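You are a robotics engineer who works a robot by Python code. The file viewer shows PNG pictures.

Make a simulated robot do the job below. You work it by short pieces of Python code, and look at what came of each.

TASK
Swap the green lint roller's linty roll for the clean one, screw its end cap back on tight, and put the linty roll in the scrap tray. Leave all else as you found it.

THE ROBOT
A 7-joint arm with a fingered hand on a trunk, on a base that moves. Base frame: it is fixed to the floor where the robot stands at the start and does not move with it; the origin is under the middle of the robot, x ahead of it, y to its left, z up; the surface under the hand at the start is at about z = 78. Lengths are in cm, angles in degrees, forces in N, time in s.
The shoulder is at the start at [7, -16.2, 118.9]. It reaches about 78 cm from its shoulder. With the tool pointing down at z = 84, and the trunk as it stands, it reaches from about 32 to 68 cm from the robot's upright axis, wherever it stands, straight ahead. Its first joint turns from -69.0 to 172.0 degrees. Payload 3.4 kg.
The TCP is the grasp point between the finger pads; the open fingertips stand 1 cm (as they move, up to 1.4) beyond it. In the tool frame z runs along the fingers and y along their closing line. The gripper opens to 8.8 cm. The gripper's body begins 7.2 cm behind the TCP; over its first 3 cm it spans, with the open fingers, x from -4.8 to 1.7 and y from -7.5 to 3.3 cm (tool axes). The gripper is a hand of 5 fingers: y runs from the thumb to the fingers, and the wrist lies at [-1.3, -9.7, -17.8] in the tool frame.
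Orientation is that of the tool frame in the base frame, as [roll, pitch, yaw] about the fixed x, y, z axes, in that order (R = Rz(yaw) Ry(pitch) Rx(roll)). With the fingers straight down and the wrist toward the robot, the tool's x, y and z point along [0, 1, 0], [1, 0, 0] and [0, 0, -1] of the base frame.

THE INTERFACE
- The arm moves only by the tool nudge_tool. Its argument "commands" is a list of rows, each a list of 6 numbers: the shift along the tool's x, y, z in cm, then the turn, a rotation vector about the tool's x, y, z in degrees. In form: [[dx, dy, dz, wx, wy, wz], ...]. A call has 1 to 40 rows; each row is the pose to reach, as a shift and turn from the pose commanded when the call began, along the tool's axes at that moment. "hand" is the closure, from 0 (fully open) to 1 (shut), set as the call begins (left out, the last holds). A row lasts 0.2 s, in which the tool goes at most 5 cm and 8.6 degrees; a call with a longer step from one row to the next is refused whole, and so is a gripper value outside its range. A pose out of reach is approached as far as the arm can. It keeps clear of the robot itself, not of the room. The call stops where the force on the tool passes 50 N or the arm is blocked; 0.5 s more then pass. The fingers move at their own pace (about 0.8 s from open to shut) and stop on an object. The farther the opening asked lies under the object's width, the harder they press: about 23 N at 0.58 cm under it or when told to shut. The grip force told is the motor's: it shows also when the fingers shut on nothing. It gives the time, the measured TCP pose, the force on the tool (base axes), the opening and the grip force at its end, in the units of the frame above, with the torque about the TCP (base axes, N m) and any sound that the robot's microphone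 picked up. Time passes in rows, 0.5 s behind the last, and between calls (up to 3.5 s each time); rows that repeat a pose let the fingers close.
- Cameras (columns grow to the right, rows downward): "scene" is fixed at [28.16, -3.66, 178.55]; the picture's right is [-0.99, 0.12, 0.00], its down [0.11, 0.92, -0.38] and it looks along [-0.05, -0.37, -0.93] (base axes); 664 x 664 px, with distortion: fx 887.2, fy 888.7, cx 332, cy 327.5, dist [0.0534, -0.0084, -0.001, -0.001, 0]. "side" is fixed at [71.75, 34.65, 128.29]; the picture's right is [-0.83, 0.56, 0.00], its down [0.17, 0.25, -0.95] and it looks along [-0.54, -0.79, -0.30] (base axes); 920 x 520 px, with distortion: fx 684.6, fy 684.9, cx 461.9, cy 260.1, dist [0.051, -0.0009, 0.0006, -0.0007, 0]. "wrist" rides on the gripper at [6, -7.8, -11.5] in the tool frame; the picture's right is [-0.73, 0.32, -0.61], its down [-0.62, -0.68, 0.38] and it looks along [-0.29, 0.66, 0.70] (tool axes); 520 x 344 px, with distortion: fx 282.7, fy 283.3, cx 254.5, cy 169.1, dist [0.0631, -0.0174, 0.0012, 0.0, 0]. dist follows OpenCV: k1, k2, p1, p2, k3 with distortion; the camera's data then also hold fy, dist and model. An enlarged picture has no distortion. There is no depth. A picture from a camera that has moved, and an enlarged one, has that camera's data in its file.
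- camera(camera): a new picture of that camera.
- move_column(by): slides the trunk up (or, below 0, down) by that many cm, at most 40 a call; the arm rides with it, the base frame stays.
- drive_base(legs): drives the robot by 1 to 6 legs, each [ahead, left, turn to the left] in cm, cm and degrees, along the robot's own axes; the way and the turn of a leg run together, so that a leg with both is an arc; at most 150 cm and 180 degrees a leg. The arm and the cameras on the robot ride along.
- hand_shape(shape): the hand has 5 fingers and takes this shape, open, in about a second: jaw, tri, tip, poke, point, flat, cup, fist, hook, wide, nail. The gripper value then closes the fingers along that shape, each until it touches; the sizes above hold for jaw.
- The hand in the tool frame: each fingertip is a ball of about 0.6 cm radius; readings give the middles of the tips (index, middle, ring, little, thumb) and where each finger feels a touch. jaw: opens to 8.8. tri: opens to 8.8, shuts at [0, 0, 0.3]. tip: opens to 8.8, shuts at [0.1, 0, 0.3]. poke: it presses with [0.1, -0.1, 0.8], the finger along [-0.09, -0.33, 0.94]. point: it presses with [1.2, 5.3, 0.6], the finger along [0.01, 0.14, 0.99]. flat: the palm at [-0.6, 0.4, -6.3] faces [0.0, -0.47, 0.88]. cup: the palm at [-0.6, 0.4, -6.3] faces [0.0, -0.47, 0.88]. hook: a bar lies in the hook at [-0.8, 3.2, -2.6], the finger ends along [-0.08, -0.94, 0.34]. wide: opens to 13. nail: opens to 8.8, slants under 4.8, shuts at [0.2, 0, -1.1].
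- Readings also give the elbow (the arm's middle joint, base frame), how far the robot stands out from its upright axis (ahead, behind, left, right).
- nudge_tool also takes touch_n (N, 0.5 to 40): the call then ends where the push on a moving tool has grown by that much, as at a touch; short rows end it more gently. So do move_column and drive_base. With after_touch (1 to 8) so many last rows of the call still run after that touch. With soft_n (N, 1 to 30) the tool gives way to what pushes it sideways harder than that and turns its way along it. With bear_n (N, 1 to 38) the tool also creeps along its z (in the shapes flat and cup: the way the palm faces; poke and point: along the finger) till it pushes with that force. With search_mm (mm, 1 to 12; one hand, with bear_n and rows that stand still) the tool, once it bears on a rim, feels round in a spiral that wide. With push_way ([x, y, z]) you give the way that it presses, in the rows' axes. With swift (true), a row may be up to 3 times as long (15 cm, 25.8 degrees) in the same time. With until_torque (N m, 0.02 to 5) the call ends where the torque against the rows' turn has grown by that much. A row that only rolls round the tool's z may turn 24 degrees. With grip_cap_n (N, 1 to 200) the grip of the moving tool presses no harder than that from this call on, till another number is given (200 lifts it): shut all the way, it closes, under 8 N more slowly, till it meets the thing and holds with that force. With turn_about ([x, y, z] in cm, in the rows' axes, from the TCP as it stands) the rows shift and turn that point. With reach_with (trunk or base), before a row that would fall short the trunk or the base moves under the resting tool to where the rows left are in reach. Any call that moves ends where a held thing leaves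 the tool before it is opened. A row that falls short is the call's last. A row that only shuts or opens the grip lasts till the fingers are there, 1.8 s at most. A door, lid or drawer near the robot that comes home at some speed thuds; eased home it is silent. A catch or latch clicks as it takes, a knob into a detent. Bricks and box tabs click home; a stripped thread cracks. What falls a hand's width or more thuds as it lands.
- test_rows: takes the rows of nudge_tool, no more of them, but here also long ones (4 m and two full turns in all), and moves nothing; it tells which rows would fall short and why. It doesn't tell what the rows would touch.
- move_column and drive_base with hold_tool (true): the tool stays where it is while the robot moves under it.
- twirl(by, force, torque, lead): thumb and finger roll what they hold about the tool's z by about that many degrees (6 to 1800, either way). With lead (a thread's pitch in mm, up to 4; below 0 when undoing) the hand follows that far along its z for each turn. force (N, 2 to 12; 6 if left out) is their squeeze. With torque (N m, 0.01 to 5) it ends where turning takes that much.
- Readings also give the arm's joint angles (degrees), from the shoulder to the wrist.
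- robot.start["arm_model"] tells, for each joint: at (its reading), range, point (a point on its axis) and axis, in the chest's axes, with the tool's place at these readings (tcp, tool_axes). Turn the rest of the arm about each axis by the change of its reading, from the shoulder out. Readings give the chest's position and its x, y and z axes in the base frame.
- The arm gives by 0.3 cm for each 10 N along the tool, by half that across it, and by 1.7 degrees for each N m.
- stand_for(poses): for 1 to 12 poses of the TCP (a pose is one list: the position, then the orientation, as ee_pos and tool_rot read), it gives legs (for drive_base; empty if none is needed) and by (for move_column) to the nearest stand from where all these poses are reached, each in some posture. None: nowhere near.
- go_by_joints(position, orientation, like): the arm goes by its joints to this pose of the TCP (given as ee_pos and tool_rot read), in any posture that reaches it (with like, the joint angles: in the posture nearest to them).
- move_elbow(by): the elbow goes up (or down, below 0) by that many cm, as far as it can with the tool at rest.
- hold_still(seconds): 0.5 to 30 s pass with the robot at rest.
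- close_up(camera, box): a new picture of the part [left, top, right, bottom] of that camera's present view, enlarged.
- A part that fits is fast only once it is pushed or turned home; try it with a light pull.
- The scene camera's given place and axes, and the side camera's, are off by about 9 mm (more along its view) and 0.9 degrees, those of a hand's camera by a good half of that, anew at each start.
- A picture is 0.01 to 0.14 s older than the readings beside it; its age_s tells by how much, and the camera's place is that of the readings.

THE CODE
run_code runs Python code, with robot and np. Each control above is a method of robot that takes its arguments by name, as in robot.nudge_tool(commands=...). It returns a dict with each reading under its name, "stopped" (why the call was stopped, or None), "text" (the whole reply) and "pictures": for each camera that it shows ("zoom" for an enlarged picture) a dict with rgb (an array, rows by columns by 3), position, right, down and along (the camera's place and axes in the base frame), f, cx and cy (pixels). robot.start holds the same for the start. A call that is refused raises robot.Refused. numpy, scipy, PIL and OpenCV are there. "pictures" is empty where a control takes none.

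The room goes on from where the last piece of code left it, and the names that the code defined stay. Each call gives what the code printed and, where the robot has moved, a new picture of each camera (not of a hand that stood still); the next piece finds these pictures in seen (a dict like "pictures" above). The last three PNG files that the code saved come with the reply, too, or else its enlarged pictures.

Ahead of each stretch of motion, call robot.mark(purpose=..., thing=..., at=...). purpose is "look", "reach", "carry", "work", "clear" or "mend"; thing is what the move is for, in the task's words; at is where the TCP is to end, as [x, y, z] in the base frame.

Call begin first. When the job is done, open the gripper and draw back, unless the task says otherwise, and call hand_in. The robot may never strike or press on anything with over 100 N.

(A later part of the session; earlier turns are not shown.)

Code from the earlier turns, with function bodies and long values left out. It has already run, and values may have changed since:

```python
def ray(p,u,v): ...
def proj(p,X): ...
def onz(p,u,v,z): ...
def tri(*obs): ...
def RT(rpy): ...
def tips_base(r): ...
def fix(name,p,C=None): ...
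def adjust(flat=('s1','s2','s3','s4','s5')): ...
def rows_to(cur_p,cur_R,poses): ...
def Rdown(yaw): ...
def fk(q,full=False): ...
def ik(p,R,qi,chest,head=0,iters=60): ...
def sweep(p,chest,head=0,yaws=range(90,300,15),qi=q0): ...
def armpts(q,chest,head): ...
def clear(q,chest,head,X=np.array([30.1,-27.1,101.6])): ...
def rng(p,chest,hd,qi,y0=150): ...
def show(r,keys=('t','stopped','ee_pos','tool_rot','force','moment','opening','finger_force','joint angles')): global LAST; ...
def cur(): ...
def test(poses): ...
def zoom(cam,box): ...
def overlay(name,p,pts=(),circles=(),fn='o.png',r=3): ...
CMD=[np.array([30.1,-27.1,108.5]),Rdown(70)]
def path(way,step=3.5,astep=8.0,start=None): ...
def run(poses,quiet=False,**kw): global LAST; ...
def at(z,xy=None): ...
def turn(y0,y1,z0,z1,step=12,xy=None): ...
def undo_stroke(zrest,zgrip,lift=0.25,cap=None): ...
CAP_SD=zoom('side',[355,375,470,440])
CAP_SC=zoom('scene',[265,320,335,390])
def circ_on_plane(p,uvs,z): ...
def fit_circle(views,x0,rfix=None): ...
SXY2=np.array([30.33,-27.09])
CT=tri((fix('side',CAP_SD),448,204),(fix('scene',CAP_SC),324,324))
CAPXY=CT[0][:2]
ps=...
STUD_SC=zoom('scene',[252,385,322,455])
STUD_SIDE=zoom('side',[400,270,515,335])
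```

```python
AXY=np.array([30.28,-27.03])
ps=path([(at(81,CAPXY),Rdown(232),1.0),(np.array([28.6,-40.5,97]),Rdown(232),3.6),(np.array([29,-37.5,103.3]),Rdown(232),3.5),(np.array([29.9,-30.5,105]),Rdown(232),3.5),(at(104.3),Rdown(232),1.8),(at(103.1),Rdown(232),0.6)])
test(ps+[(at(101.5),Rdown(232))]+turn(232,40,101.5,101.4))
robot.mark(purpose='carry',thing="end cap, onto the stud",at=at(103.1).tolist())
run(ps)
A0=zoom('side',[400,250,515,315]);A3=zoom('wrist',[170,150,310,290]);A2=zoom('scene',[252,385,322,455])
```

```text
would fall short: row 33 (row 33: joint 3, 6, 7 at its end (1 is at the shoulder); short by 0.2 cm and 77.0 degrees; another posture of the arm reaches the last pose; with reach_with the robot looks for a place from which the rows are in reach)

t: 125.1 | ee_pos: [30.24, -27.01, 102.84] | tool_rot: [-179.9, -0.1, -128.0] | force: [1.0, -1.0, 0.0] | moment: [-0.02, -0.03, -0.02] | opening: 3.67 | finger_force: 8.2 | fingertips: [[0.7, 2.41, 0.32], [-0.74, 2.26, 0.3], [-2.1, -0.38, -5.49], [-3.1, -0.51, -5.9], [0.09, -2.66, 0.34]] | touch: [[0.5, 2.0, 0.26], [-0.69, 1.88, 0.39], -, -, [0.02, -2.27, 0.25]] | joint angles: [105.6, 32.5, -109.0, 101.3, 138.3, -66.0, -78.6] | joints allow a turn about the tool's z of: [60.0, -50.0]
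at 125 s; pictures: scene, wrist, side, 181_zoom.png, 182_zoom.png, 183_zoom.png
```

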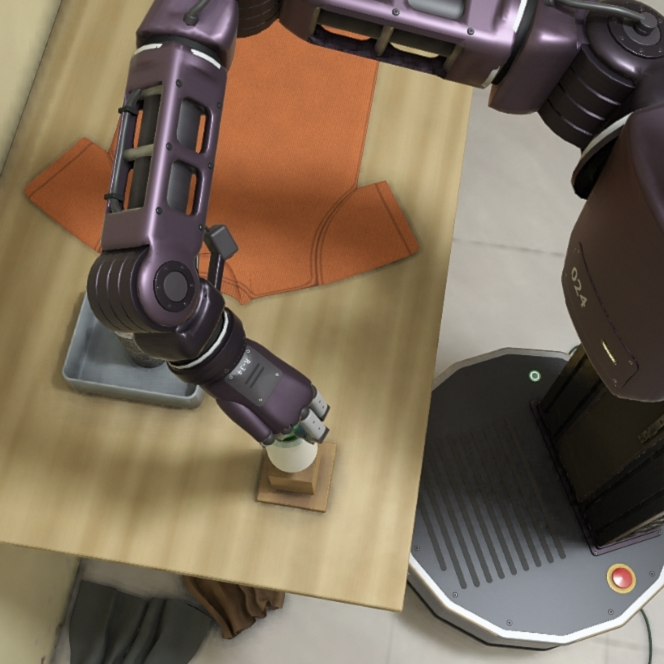

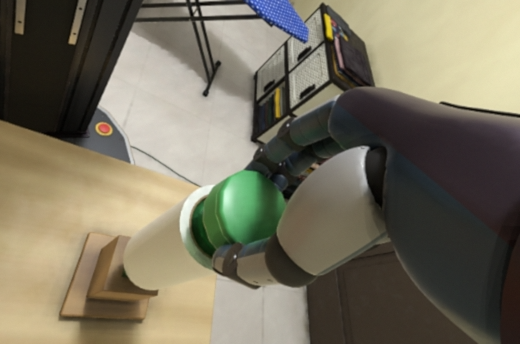

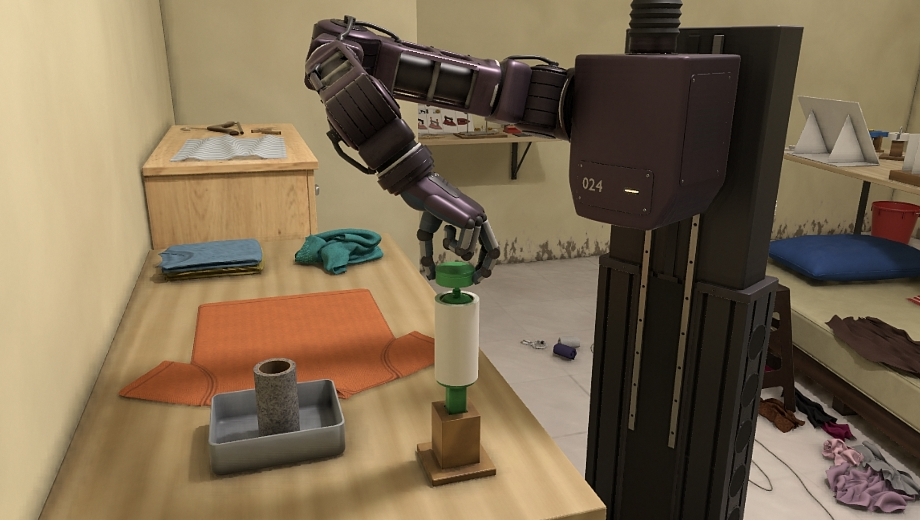

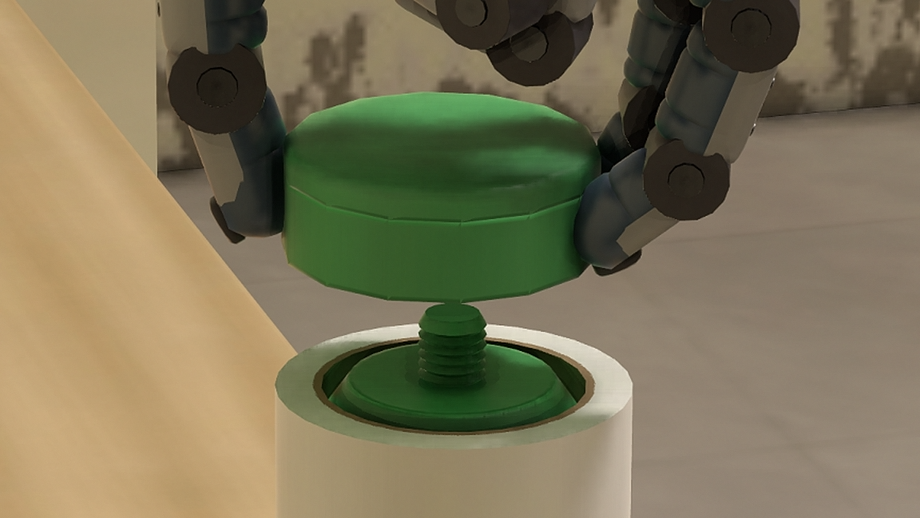

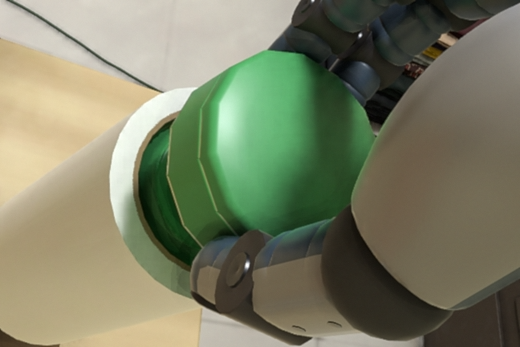

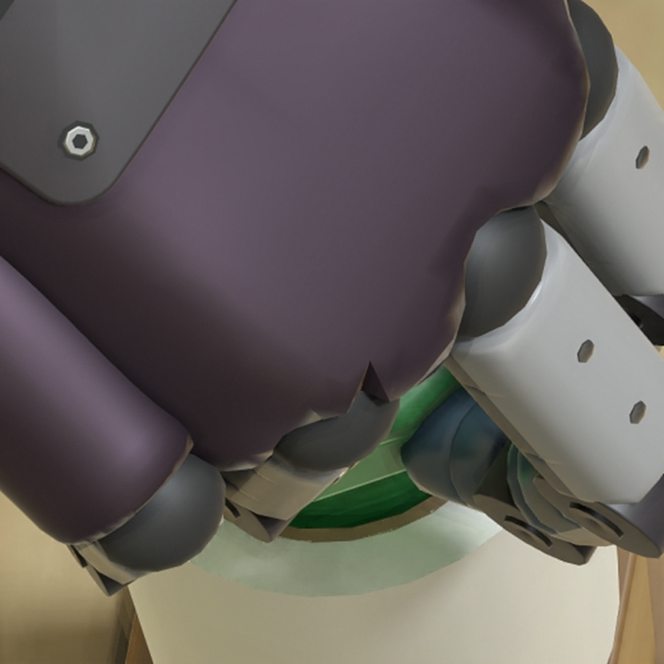

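```python
s_,c_,w_=fix('side',A0),fix('scene',A2),fix('wrist',A3)
capb_s=[(289,263),(326,284),(387,298),(458,302),(524,296),(575,279)]
capb_w=[(198,88),(170,125),(167,175),(180,222),(197,243)]
seam_s=[(289,186),(327,205),(388,218),(459,222),(526,215),(577,197)]
seam_w=[(222,75),(199,113),(198,158),(213,203),(235,230)]
rim_s=[(276,385),(300,418),(370,442),(454,448),(540,440),(610,414),(633,385),(520,328),(380,329)]
rim_w=[(195,87),(160,95),(128,120),(110,165),(118,225),(150,275),(190,300)]
print('cap bottom',fit_circle([(s_,capb_s),(w_,capb_w)],[30.3,-27,101.7,2.25],rfix=2.26))
print('cap seam',fit_circle([(s_,seam_s),(w_,seam_w)],[30.3,-27,102.9,2.25],rfix=2.27))
print('roll rim side+wrist',fit_circle([(s_,rim_s),(w_,rim_w)],[30.3,-27,99.85,2.55],rfix=2.56))
print('roll rim side+scene',fit_circle([(s_,rim_s),(fix('scene',STUD_SC),[(63,340),(140,158),(330,85),(520,170),(590,340),(510,525),(320,597),(135,515)])],[30.3,-27,99.85,2.55]))
print('stud',tri((fix('side',STUD_SIDE),453,153),(fix('scene',STUD_SC),316,304)))
overlay('scene',A2,[],[([30.36,-27.03,101.72],2.24)],'a1.png')
```

```text
cap bottom (array([ 30.54, -26.97, 101.96,   2.25]), np.float64(0.03))
cap seam (array([ 30.55, -26.95, 103.17,   2.25]), np.float64(0.077))
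roll rim side+wrist (array([ 30.4 , -26.87,  99.89,   2.55]), np.float64(0.034))
roll rim side+scene (array([ 30.31, -27.01,  99.83,   2.57]), np.float64(0.049))
stud (array([ 30.33, -27.02, 100.94]), [0.02, 0.02])
at 125 s; pictures: a1.png
```

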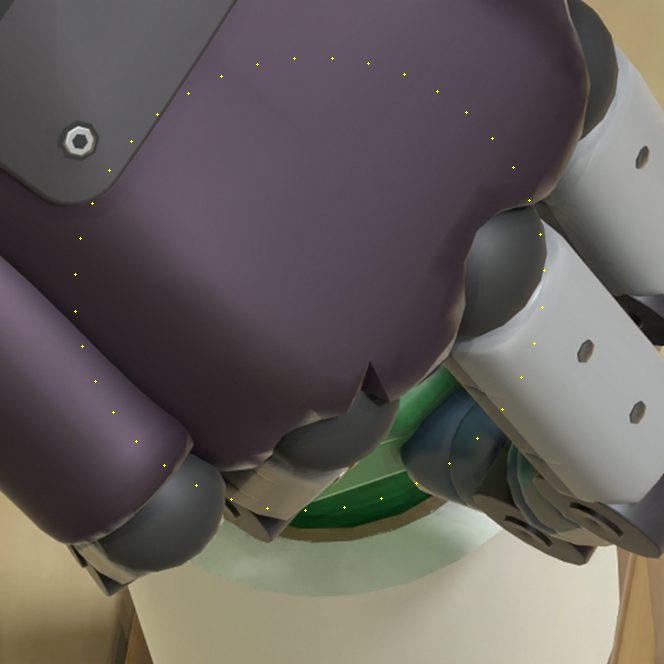

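```python
AXIS=np.array([30.30,-27.03]);OFF=0.17
def cp(z,yaw):
    R=Rdown(yaw);return (at(z,AXIS)+R@np.array([0,OFF,0]),R)
print(cp(102,232)[0])
robot.mark(purpose='carry',thing="end cap, onto the stud",at=cp(101.65,232)[0].tolist())
r=run([cp(z,232) for z in np.arange(102.8,101.15,-0.15)],touch_n=2.5)
A0=zoom('side',[400,250,515,315]);A3=zoom('wrist',[170,150,310,290])
```

```text
[ 30.16603817 -26.92533755 102.        ]
t: 127.9 | ee_pos: [30.31, -26.87, 101.41] | tool_rot: [-179.9, -0.1, -128.0] | force: [0.2, -0.8, 1.8] | moment: [0.03, 0.0, 0.0] | opening: 3.71 | finger_force: 8.9 | fingertips: [[0.7, 2.41, 0.32], [-0.76, 2.37, 0.3], [-2.1, -0.38, -5.49], [-3.1, -0.51, -5.9], [-0.07, -2.64, 0.36]] | touch: [[0.49, 1.94, 0.25], [-0.59, 2.0, 0.3], -, -, [-0.14, -2.35, 0.25]] | joint angles: [104.1, 32.1, -110.2, 101.4, 137.1, -64.1, -79.3] | joints allow a turn about the tool's z of: [60.0, -90.0] | stopped in row 11: the force on the tool changed by as much as was asked; the commanded pose now lies on the row's line, as far along as the tool got
at 128 s; pictures: scene, wrist, side, 186_zoom.png, 187_zoom.png
```

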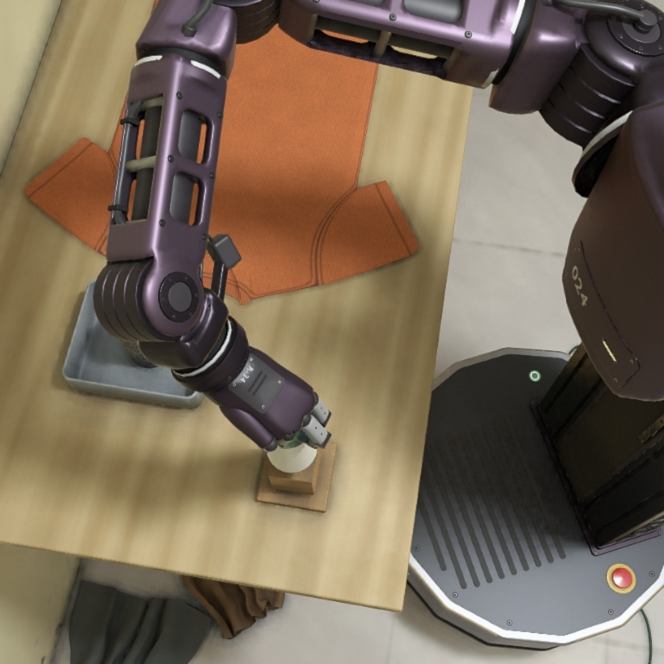

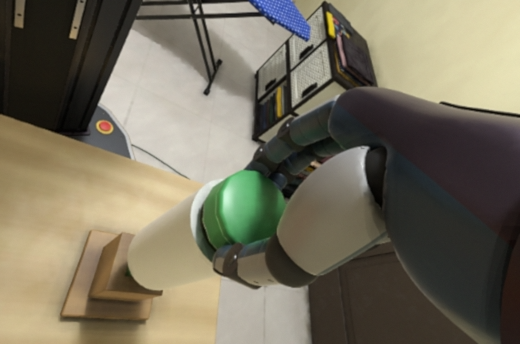

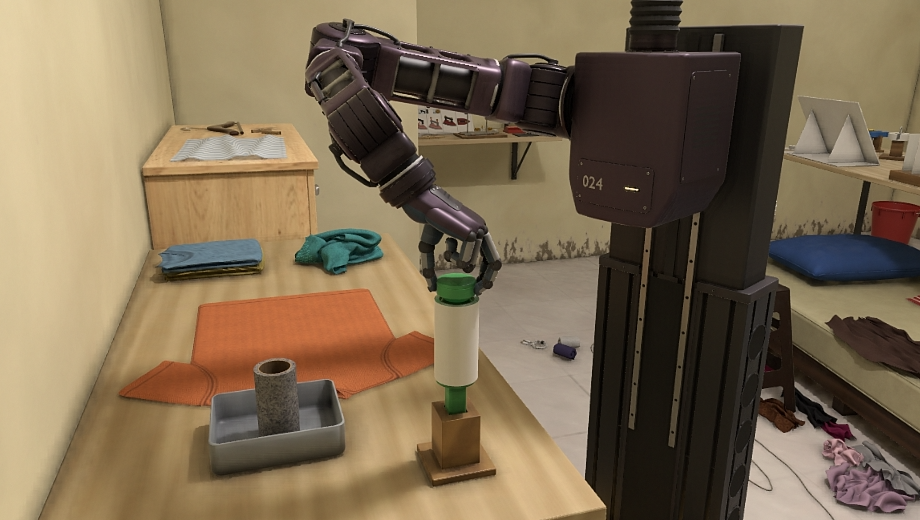

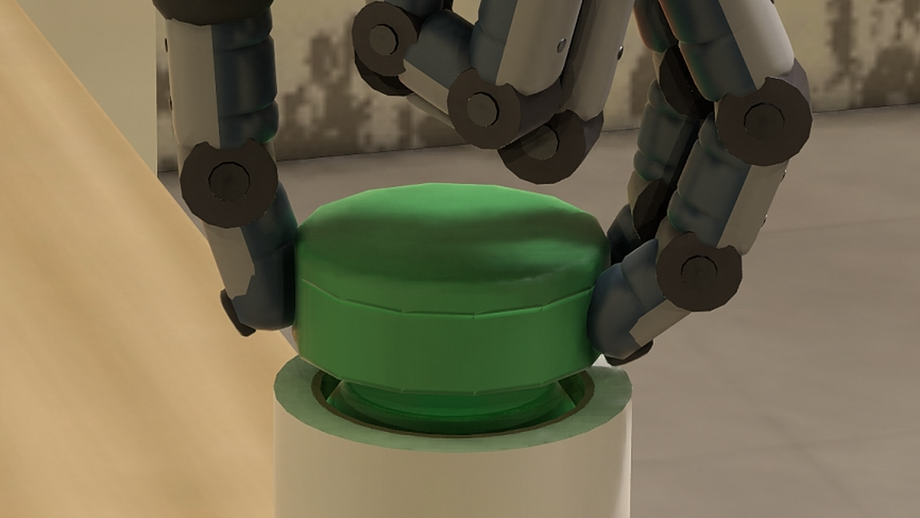

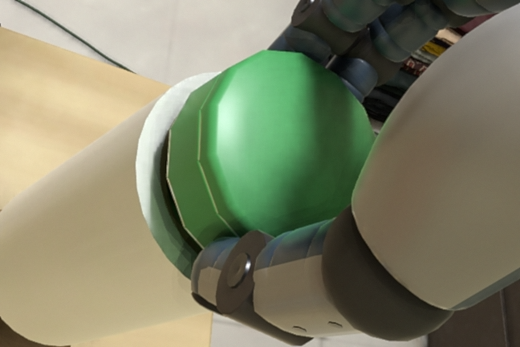

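```python
CMD[:]=list(cp(101.45,232))
def cturn(y0,y1,z0,z1,step=12):
    n=int(np.ceil(abs(y1-y0)/step))
    return [cp(z0+(z1-z0)*k/n,y0+(y1-y0)*k/n) for k in range(1,n+1)]
ps=cturn(232,202,101.42,101.38,step=8)+cturn(202,60,101.38,101.3)
test(ps)
robot.mark(purpose='work',thing="screw the end cap on",at=ps[-1][0].tolist())
r=run(ps,until_torque=0.18)
A0=zoom('side',[400,250,515,315]);A3=zoom('wrist',[170,150,310,290])
```

```text
every row is in reach

t: 131.7 | ee_pos: [30.44, -27.0, 101.37] | tool_rot: [-179.9, 0.0, 59.8] | force: [0.3, 2.2, 1.4] | moment: [-0.01, -0.03, 0.05] | opening: 3.68 | finger_force: 9.1 | fingertips: [[0.68, 2.27, 0.25], [-0.82, 2.2, 0.39], [-2.1, -0.38, -5.49], [-3.1, -0.51, -5.9], [-0.07, -2.64, 0.36]] | touch: [[0.49, 2.02, 0.29], [-0.7, 1.91, 0.37], -, -, [-0.07, -2.4, 0.26]] | joint angles: [128.2, 3.6, -127.1, 126.2, 87.0, -75.3, 153.4] | joints allow a turn about the tool's z of: [70.0, -100.0]
at 132 s; pictures: scene, wrist, side, 191_zoom.png, 192_zoom.png
```

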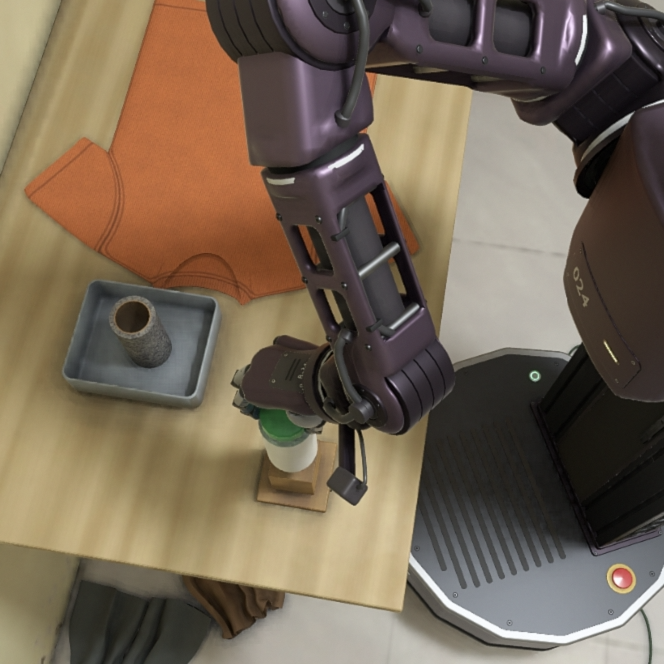

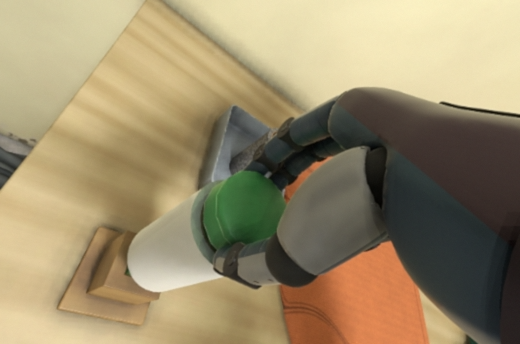

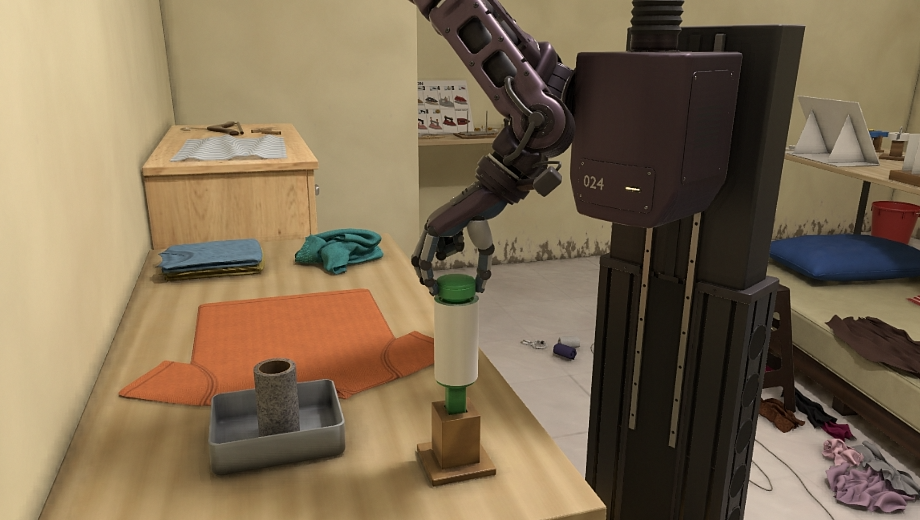

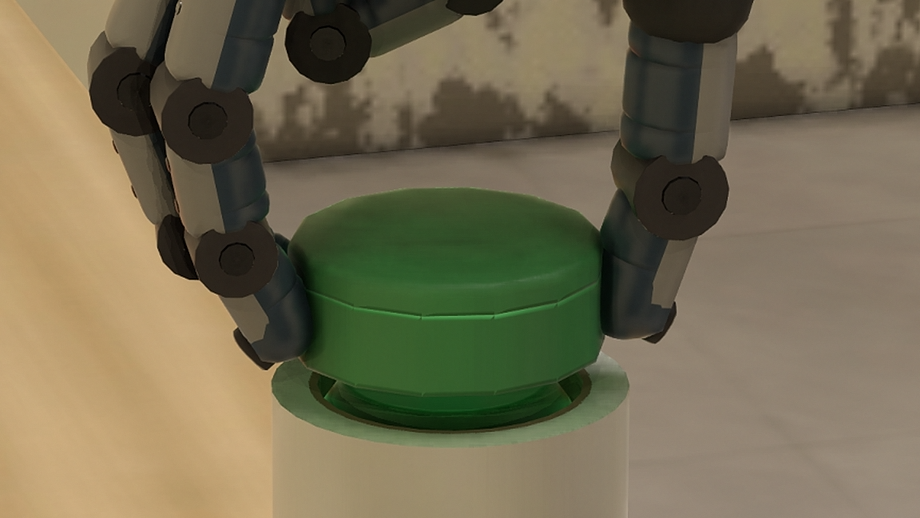

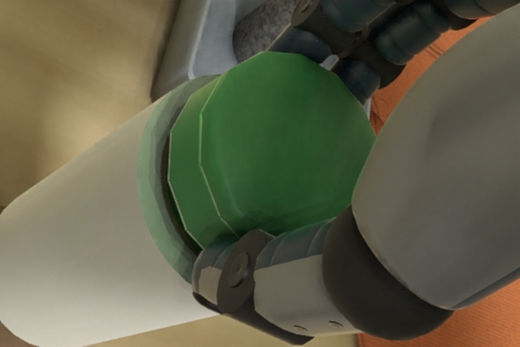

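```python
OFF=0.1
def do_stroke(zfrom,yfrom,z,tq=0.15,y0=236,y1=56,cap=None,step=12):
    back=[(CMD[0].copy(),CMD[1].copy())]+cturn(yfrom,y0,zfrom,z,step=17)
    robot.mark(purpose='reach',thing="end cap, for the next screwing stroke",at=back[-1][0].tolist())
    r=run(back,hand=0.28)
    if r['stopped']: return r
    zoom('side',[400,250,515,315])
    ps=[cp(z,y0)]+cturn(y0,y1,z,z-0.11*(y0-y1)/180,step=step)
    robot.mark(purpose='work',thing="screw the end cap on",at=ps[-1][0].tolist())
    return run(ps,hand=1.0,until_torque=tq,**({'grip_cap_n':cap} if cap else {}))
test(cturn(60,236,101.3,101.45,17)+cturn(236,56,101.45,101.3))
r=do_stroke(101.3,60,101.45,tq=0.18)
if not r['stopped']: r=do_stroke(101.34,56,101.36,tq=0.18)
A0=zoom('side',[400,250,515,315])
```

```text
every row is in reach

t: 135.6 | ee_pos: [30.34, -26.94, 101.56] | tool_rot: [179.8, 0.0, -124.0] | force: [0.3, 0.1, 0.3] | moment: [0.0, 0.0, 0.01] | opening: 6.62 | finger_force: 0.1 | fingertips: [[0.71, 3.82, 0.4], [-0.83, 3.75, 0.27], [-2.07, -0.64, -4.53], [-3.06, -0.72, -5.2], [0.06, -3.87, 0.35]] | joint angles: [99.4, 32.2, -104.3, 99.9, 133.6, -69.6, -80.1] | joints allow a turn about the tool's z of: [60.0, -80.0]
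t: 140.3 | ee_pos: [30.42, -27.04, 101.24] | tool_rot: [-180.0, -0.2, 55.9] | force: [0.9, -0.6, 1.4] | moment: [0.0, -0.05, 0.01] | opening: 3.42 | finger_force: 9.3 | fingertips: [[0.67, 2.17, 0.39], [-0.77, 2.11, 0.3], [-2.05, -0.41, -5.48], [-3.14, -0.44, -5.87], [-0.06, -2.82, 0.34]] | touch: [[0.52, 1.79, 0.42], [-0.7, 1.8, 0.38], -, -, [-0.06, -2.49, -0.01]] | joint angles: [129.9, 1.1, -129.0, 124.9, 90.5, -73.3, 155.7] | joints allow a turn about the tool's z of: [70.0, -100.0]
t: 144.4 | ee_pos: [30.28, -26.84, 101.4] | tool_rot: [179.9, 0.1, -123.7] | force: [-0.2, 0.9, 0.2] | moment: [0.01, 0.02, 0.0] | opening: 6.5 | finger_force: 0.1 | fingertips: [[0.7, 3.74, 0.37], [-0.75, 3.73, 0.31], [-2.14, -0.55, -4.71], [-2.98, -0.72, -5.26], [-0.06, -3.93, 0.32]] | joint angles: [98.5, 32.3, -103.1, 99.9, 132.6, -70.1, -79.6] | joints allow a turn about the tool's z of: [60.0, -80.0]
t: 149.4 | ee_pos: [30.43, -27.08, 101.28] | tool_rot: [179.9, -0.3, 55.9] | force: [0.2, -0.3, -0.2] | moment: [-0.02, -0.03, 0.07] | opening: 3.52 | finger_force: 9.2 | fingertips: [[0.76, 2.19, 0.28], [-0.81, 2.13, 0.43], [-2.04, -0.5, -5.45], [-3.05, -0.65, -5.95], [0.05, -2.95, 0.3]] | touch: [[0.47, 1.82, 0.28], [-0.68, 1.76, 0.38], -, -, [0.06, -2.63, -0.09]] | joint angles: [129.8, 1.1, -128.9, 124.9, 90.4, -73.5, 155.8] | joints allow a turn about the tool's z of: [70.0, -100.0]
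at 149 s; pictures: scene, wrist, side, 196_zoom.png, 199_zoom.png, 201_zoom.png
```

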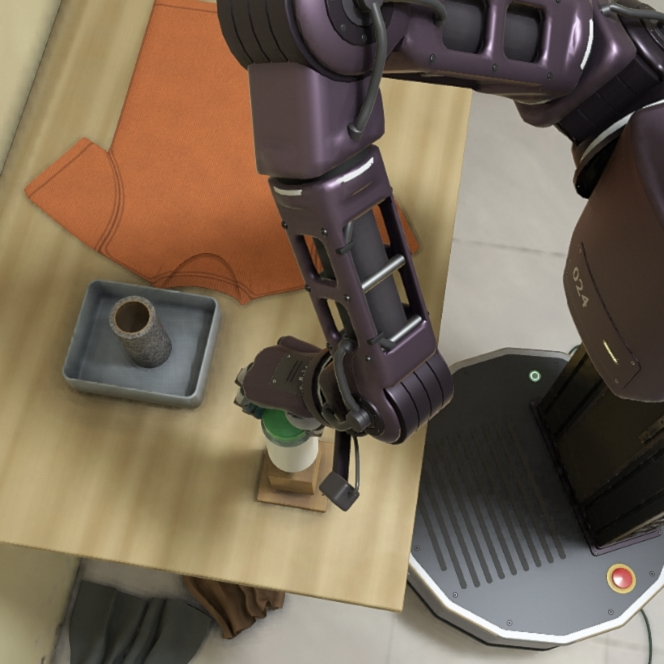

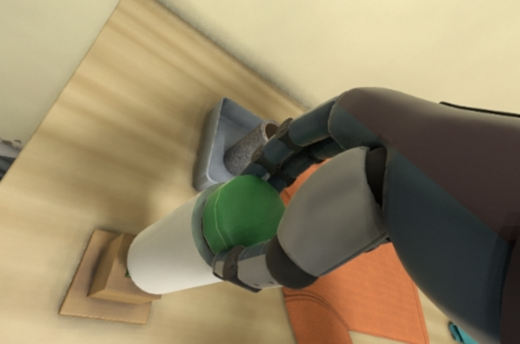

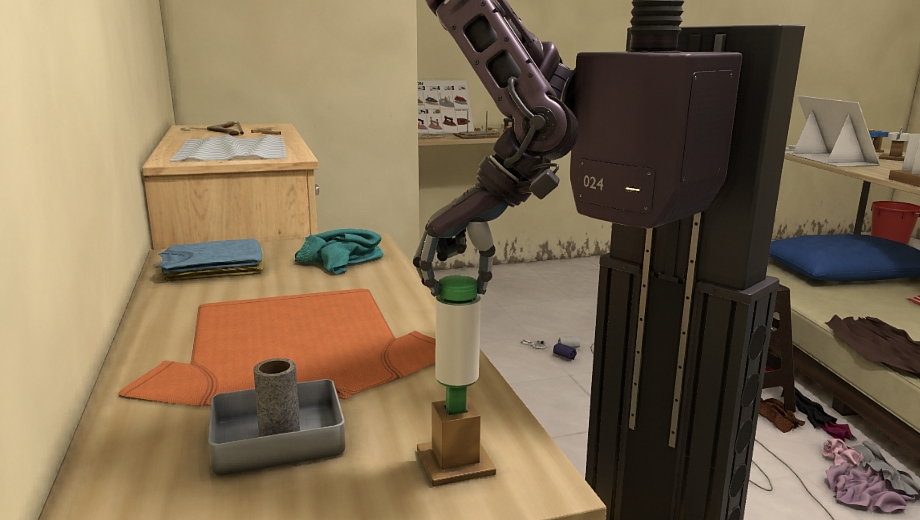

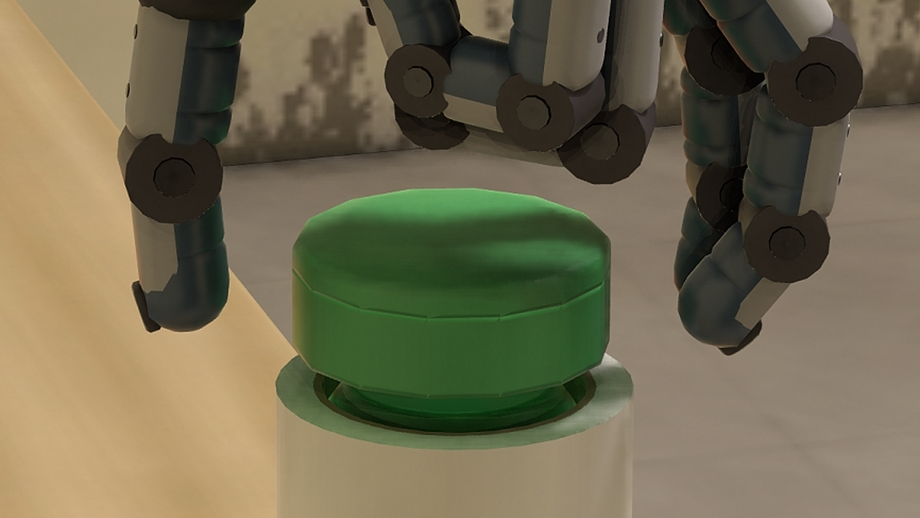

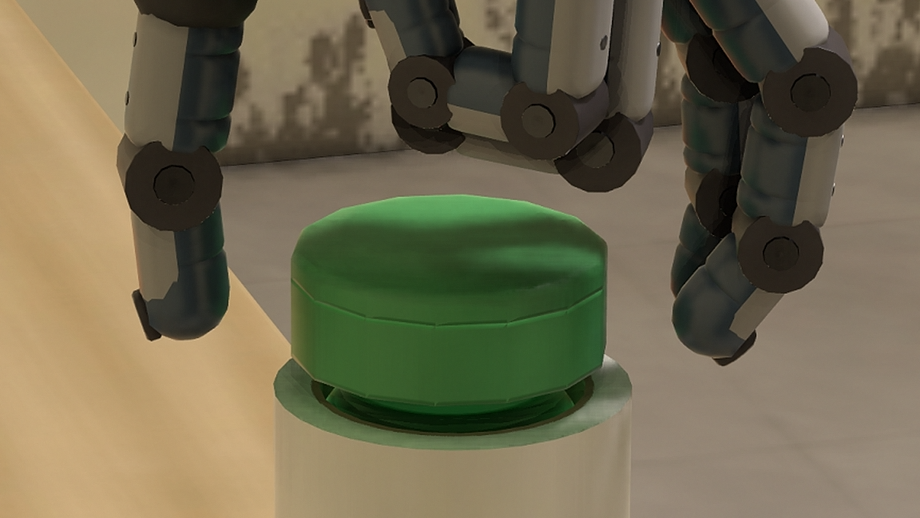

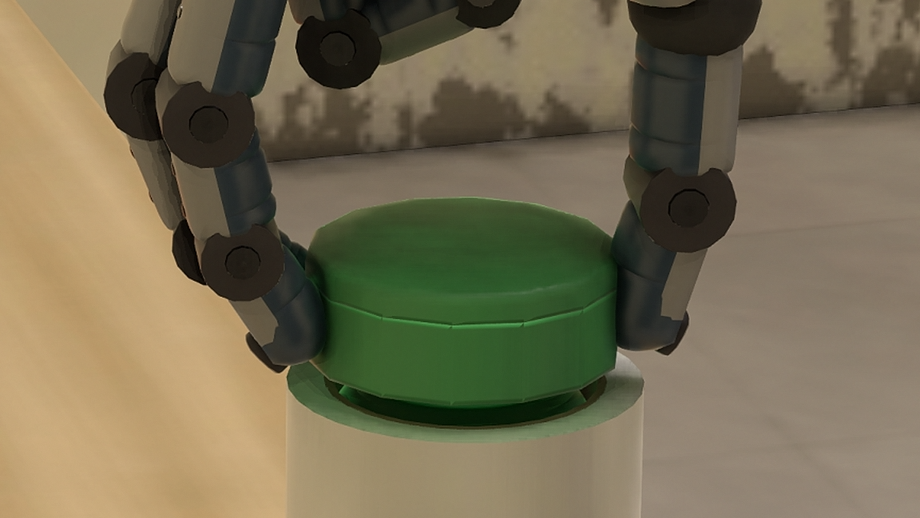

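```python
OFF=0.06
r=do_stroke(101.25,56,101.24,tq=0.18)
if not r['stopped']: r=do_stroke(101.13,56,101.14,tq=0.18)
A0=zoom('side',[400,250,515,315])
```

```text
t: 153.1 | ee_pos: [30.29, -26.97, 101.31] | tool_rot: [179.8, -0.1, -123.9] | force: [0.1, 0.1, -0.8] | moment: [-0.01, 0.02, -0.02] | opening: 6.63 | finger_force: 0.2 | fingertips: [[0.69, 3.79, 0.42], [-0.78, 3.78, 0.41], [-2.13, -0.7, -4.65], [-2.99, -0.69, -5.27], [0.03, -3.81, 0.33]] | joint angles: [98.8, 32.4, -103.1, 99.7, 133.1, -70.4, -79.5] | joints allow a turn about the tool's z of: [60.0, -80.0]
t: 158.2 | ee_pos: [30.31, -27.02, 101.09] | tool_rot: [179.9, 0.0, 55.9] | force: [0.8, 0.1, 0.5] | moment: [-0.01, -0.07, 0.0] | opening: 3.68 | finger_force: 6.1 | fingertips: [[0.85, 2.29, 0.28], [-0.85, 2.12, 0.31], [-2.17, -0.4, -5.47], [-3.1, -0.41, -5.89], [0.0, -2.96, 0.23]] | touch: [[0.63, 1.92, 0.36], [-0.73, 1.78, 0.19], -, -, [0.04, -2.45, -0.18]] | joint angles: [129.8, 0.7, -129.0, 124.8, 90.4, -73.3, 156.0] | joints allow a turn about the tool's z of: [70.0, -100.0]
t: 161.9 | ee_pos: [30.24, -27.09, 101.26] | tool_rot: [179.6, -0.1, -123.9] | force: [0.2, -0.5, -0.1] | moment: [-0.02, -0.02, -0.02] | opening: 6.57 | finger_force: 0.0 | fingertips: [[0.8, 3.85, 0.4], [-0.89, 3.77, 0.39], [-2.07, -0.55, -4.68], [-2.98, -0.69, -5.19], [-0.02, -3.86, 0.3]] | joint angles: [99.5, 32.2, -104.1, 99.6, 133.8, -70.0, -80.1] | joints allow a turn about the tool's z of: [60.0, -80.0]
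t: 166.9 | ee_pos: [30.41, -27.21, 101.19] | tool_rot: [179.7, -0.2, 56.1] | force: [0.5, 0.0, 0.4] | moment: [-0.04, -0.08, 0.03] | opening: 3.54 | finger_force: 9.1 | fingertips: [[0.76, 2.34, 0.35], [-0.74, 2.22, 0.39], [-2.07, -0.52, -5.56], [-3.07, -0.53, -5.87], [0.07, -2.75, 0.35]] | touch: [[0.73, 1.82, 0.37], [-0.7, 1.78, 0.33], -, -, [-0.04, -2.58, -0.03]] | joint angles: [129.2, 1.0, -128.8, 125.1, 89.8, -73.8, 156.3] | joints allow a turn about the tool's z of: [70.0, -100.0]
at 167 s; pictures: scene, wrist, side, 204_zoom.png, 207_zoom.png, 209_zoom.png
```

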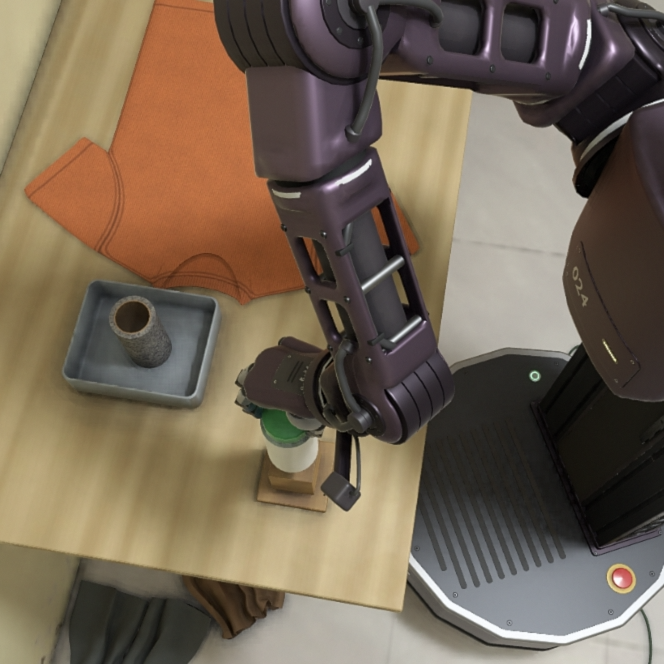

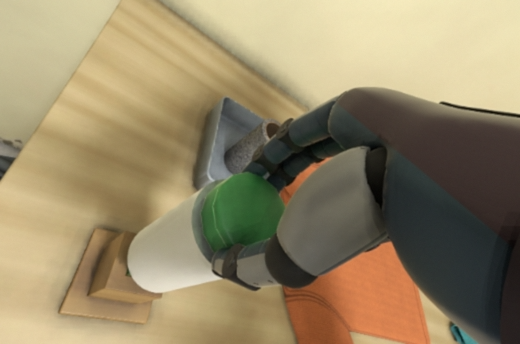

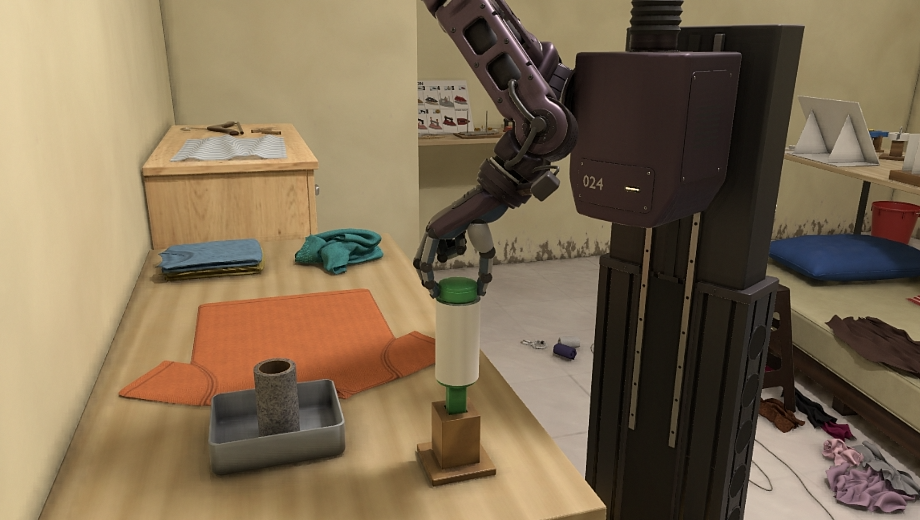

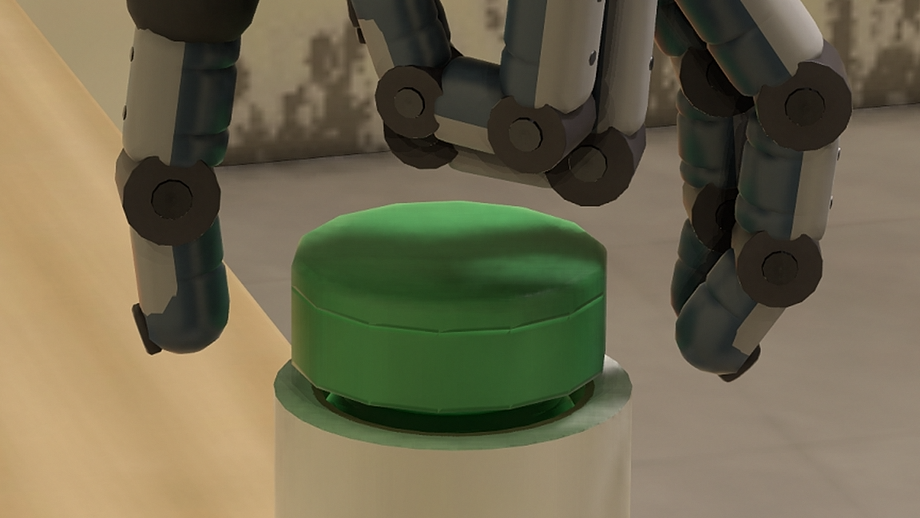

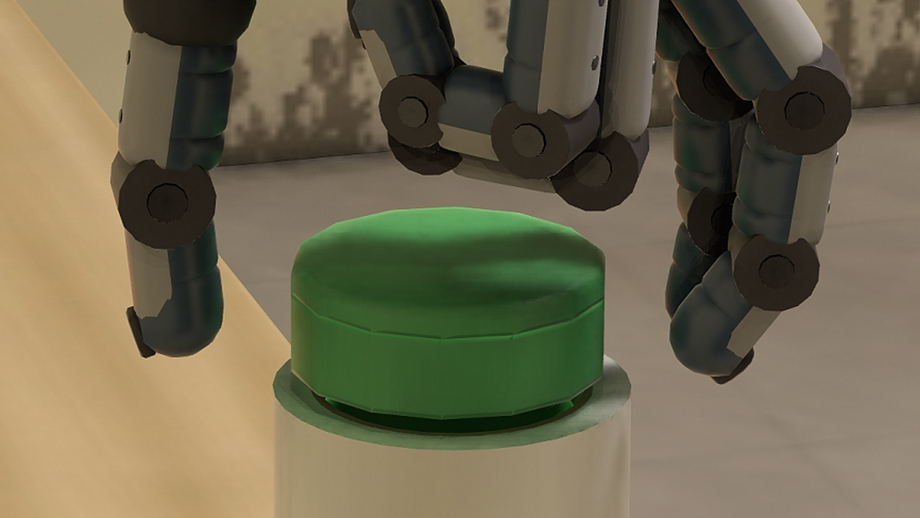

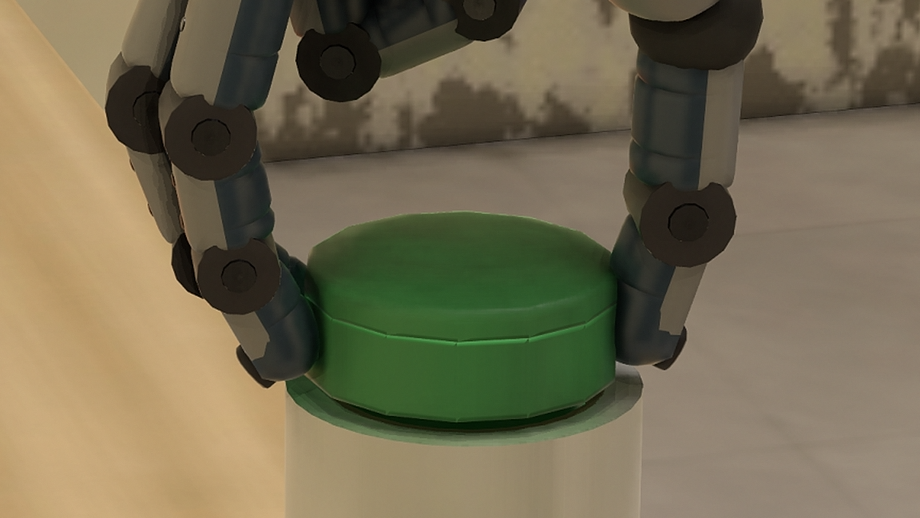

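```python
r=do_stroke(101.03,56,101.08,tq=0.22,cap=200,step=8)
A0=zoom('side',[400,250,515,315]);A2=zoom('side',[350,350,570,490])
```

```text
t: 170.8 | ee_pos: [30.27, -26.91, 101.26] | tool_rot: [179.4, 0.1, -123.8] | force: [0.0, 0.4, 0.5] | moment: [0.02, 0.01, -0.04] | opening: 6.52 | finger_force: 0.1 | fingertips: [[0.79, 3.78, 0.36], [-0.7, 3.83, 0.41], [-2.08, -0.61, -4.67], [-3.08, -0.65, -5.21], [-0.04, -3.77, 0.3]] | joint angles: [99.2, 32.2, -104.2, 99.7, 133.7, -69.8, -80.3] | joints allow a turn about the tool's z of: [60.0, -80.0]
t: 177.2 | ee_pos: [30.46, -27.01, 100.93] | tool_rot: [179.7, 0.1, 56.0] | force: [1.3, 1.1, 0.0] | moment: [-0.02, -0.08, 0.07] | opening: 3.27 | finger_force: 22.8 | fingertips: [[0.65, 2.28, 0.33], [-0.83, 2.22, 0.34], [-2.12, -0.38, -5.46], [-3.06, -0.52, -5.9], [-0.12, -2.75, 0.22]] | touch: [[0.7, 2.0, 0.3], [-0.78, 1.92, 0.29], -, -, [-0.11, -2.44, -0.11]] | joint angles: [129.2, 0.6, -129.1, 124.6, 90.0, -73.6, 156.2] | joints allow a turn about the tool's z of: [70.0, -100.0]
at 177 s; pictures: scene, wrist, side, 212_zoom.png, 214_zoom.png, 215_zoom.png
```

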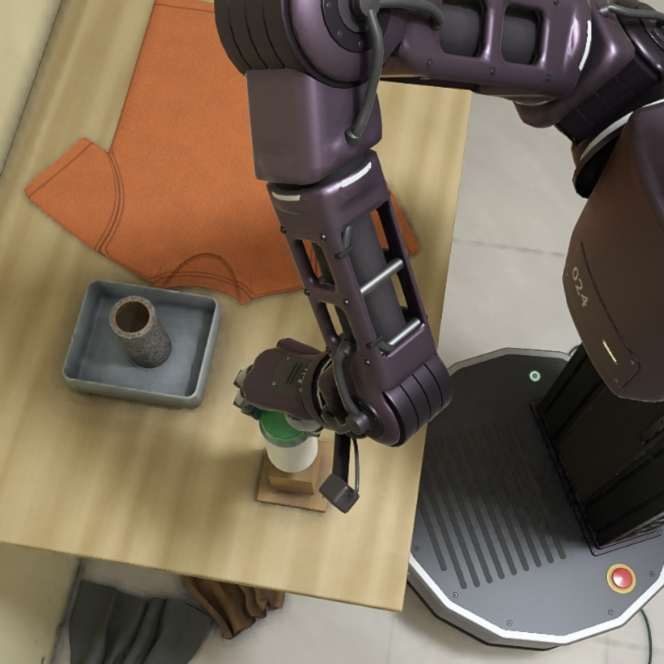

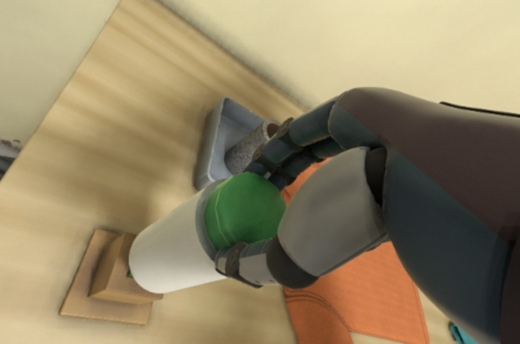

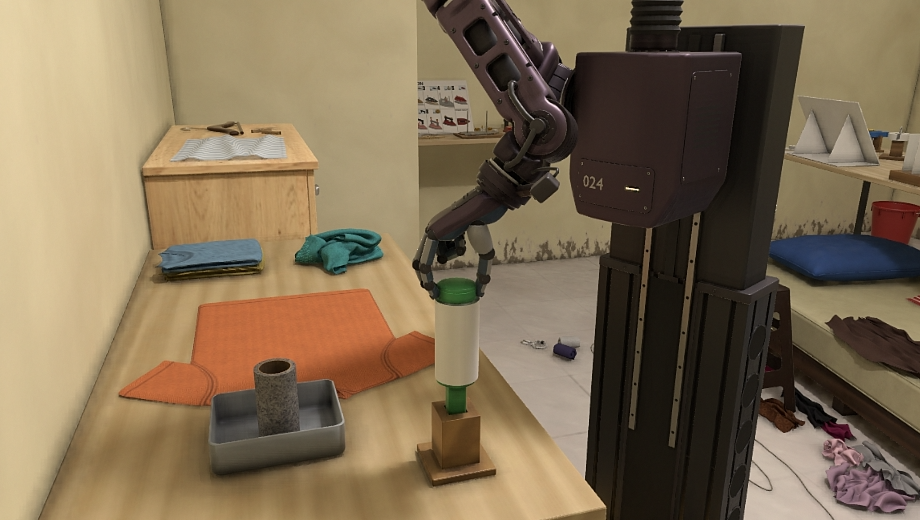

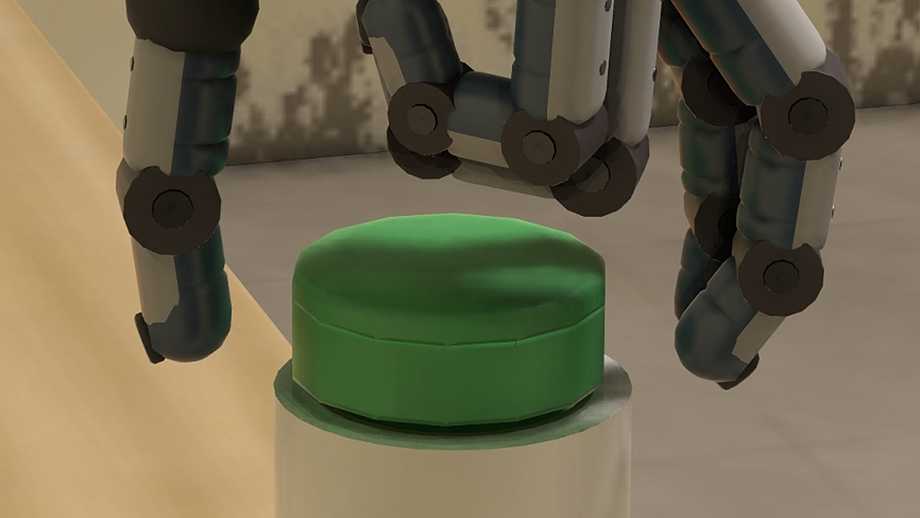

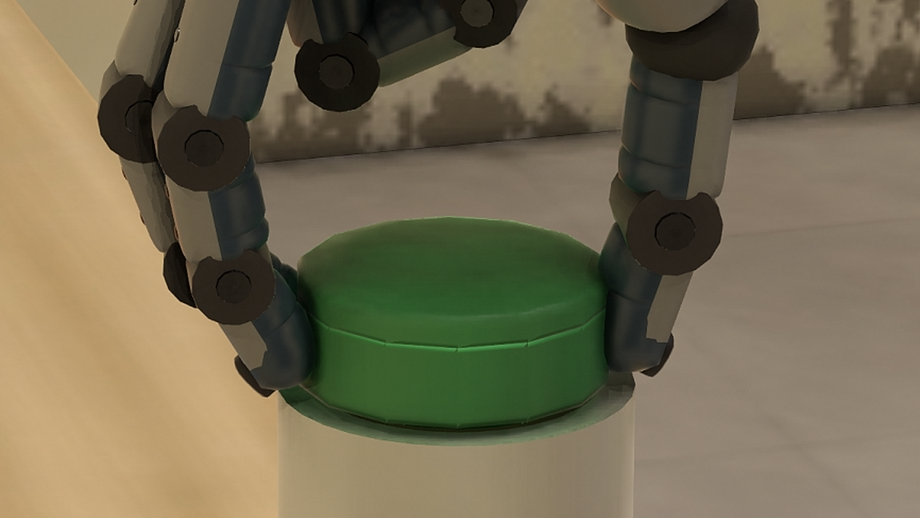

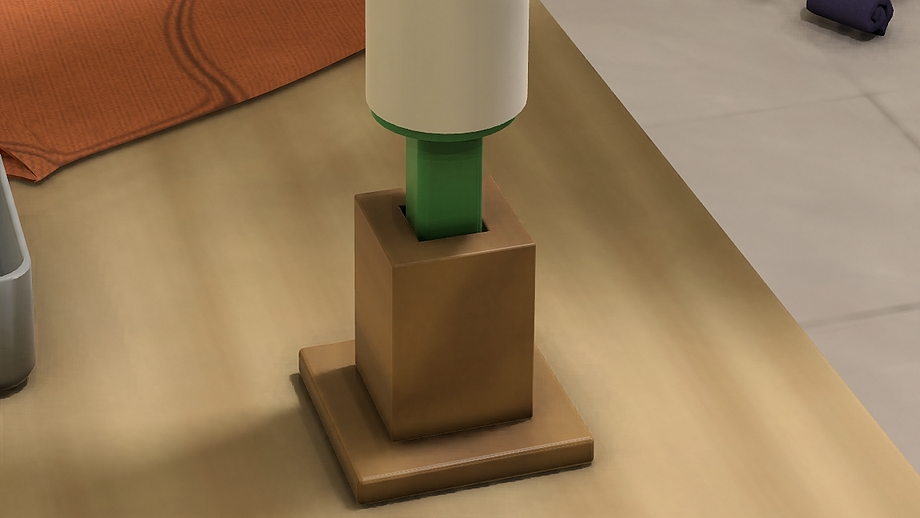

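```python
r=do_stroke(100.97,56,101.0,tq=0.3,y0=180,y1=60,step=5)
A0=zoom('side',[400,250,515,315]);A2=zoom('side',[350,350,570,490])
```

```text
t: 180.5 | ee_pos: [30.3, -27.01, 101.15] | tool_rot: [179.7, 0.0, -179.8] | force: [0.2, 0.1, 0.0] | moment: [0.0, 0.03, -0.01] | opening: 6.22 | finger_force: 0.1 | fingertips: [[0.73, 3.81, 0.32], [-0.83, 3.82, 0.36], [-2.16, -0.63, -4.72], [-3.02, -0.78, -5.16], [-0.01, -3.92, 0.25]] | joint angles: [116.9, 39.7, -125.1, 123.0, 105.4, -28.3, -9.7] | joints allow a turn about the tool's z of: [0.0, -140.0]
t: 184.9 | ee_pos: [30.32, -27.07, 100.96] | tool_rot: [179.8, -0.2, 149.4] | force: [-0.5, -1.3, 0.5] | moment: [0.06, -0.03, 0.4] | opening: 3.2 | finger_force: 22.7 | fingertips: [[0.78, 2.43, 0.27], [-0.79, 2.42, 0.25], [-2.14, -0.34, -5.52], [-3.0, -0.5, -5.94], [-0.03, -2.56, 0.25]] | touch: [[0.78, 2.02, 0.23], [-0.58, 1.99, 0.26], -, -, [-0.02, -2.17, -0.02]] | joint angles: [112.7, 41.2, -118.4, 133.9, 60.7, -43.4, 57.8] | joints allow a turn about the tool's z of: [160.0, -20.0] | stopped in row 8: the torque grew by the amount asked; the commanded pose is now the measured one
at 185 s; pictures: scene, wrist, side, 218_zoom.png, 220_zoom.png, 221_zoom.png
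```

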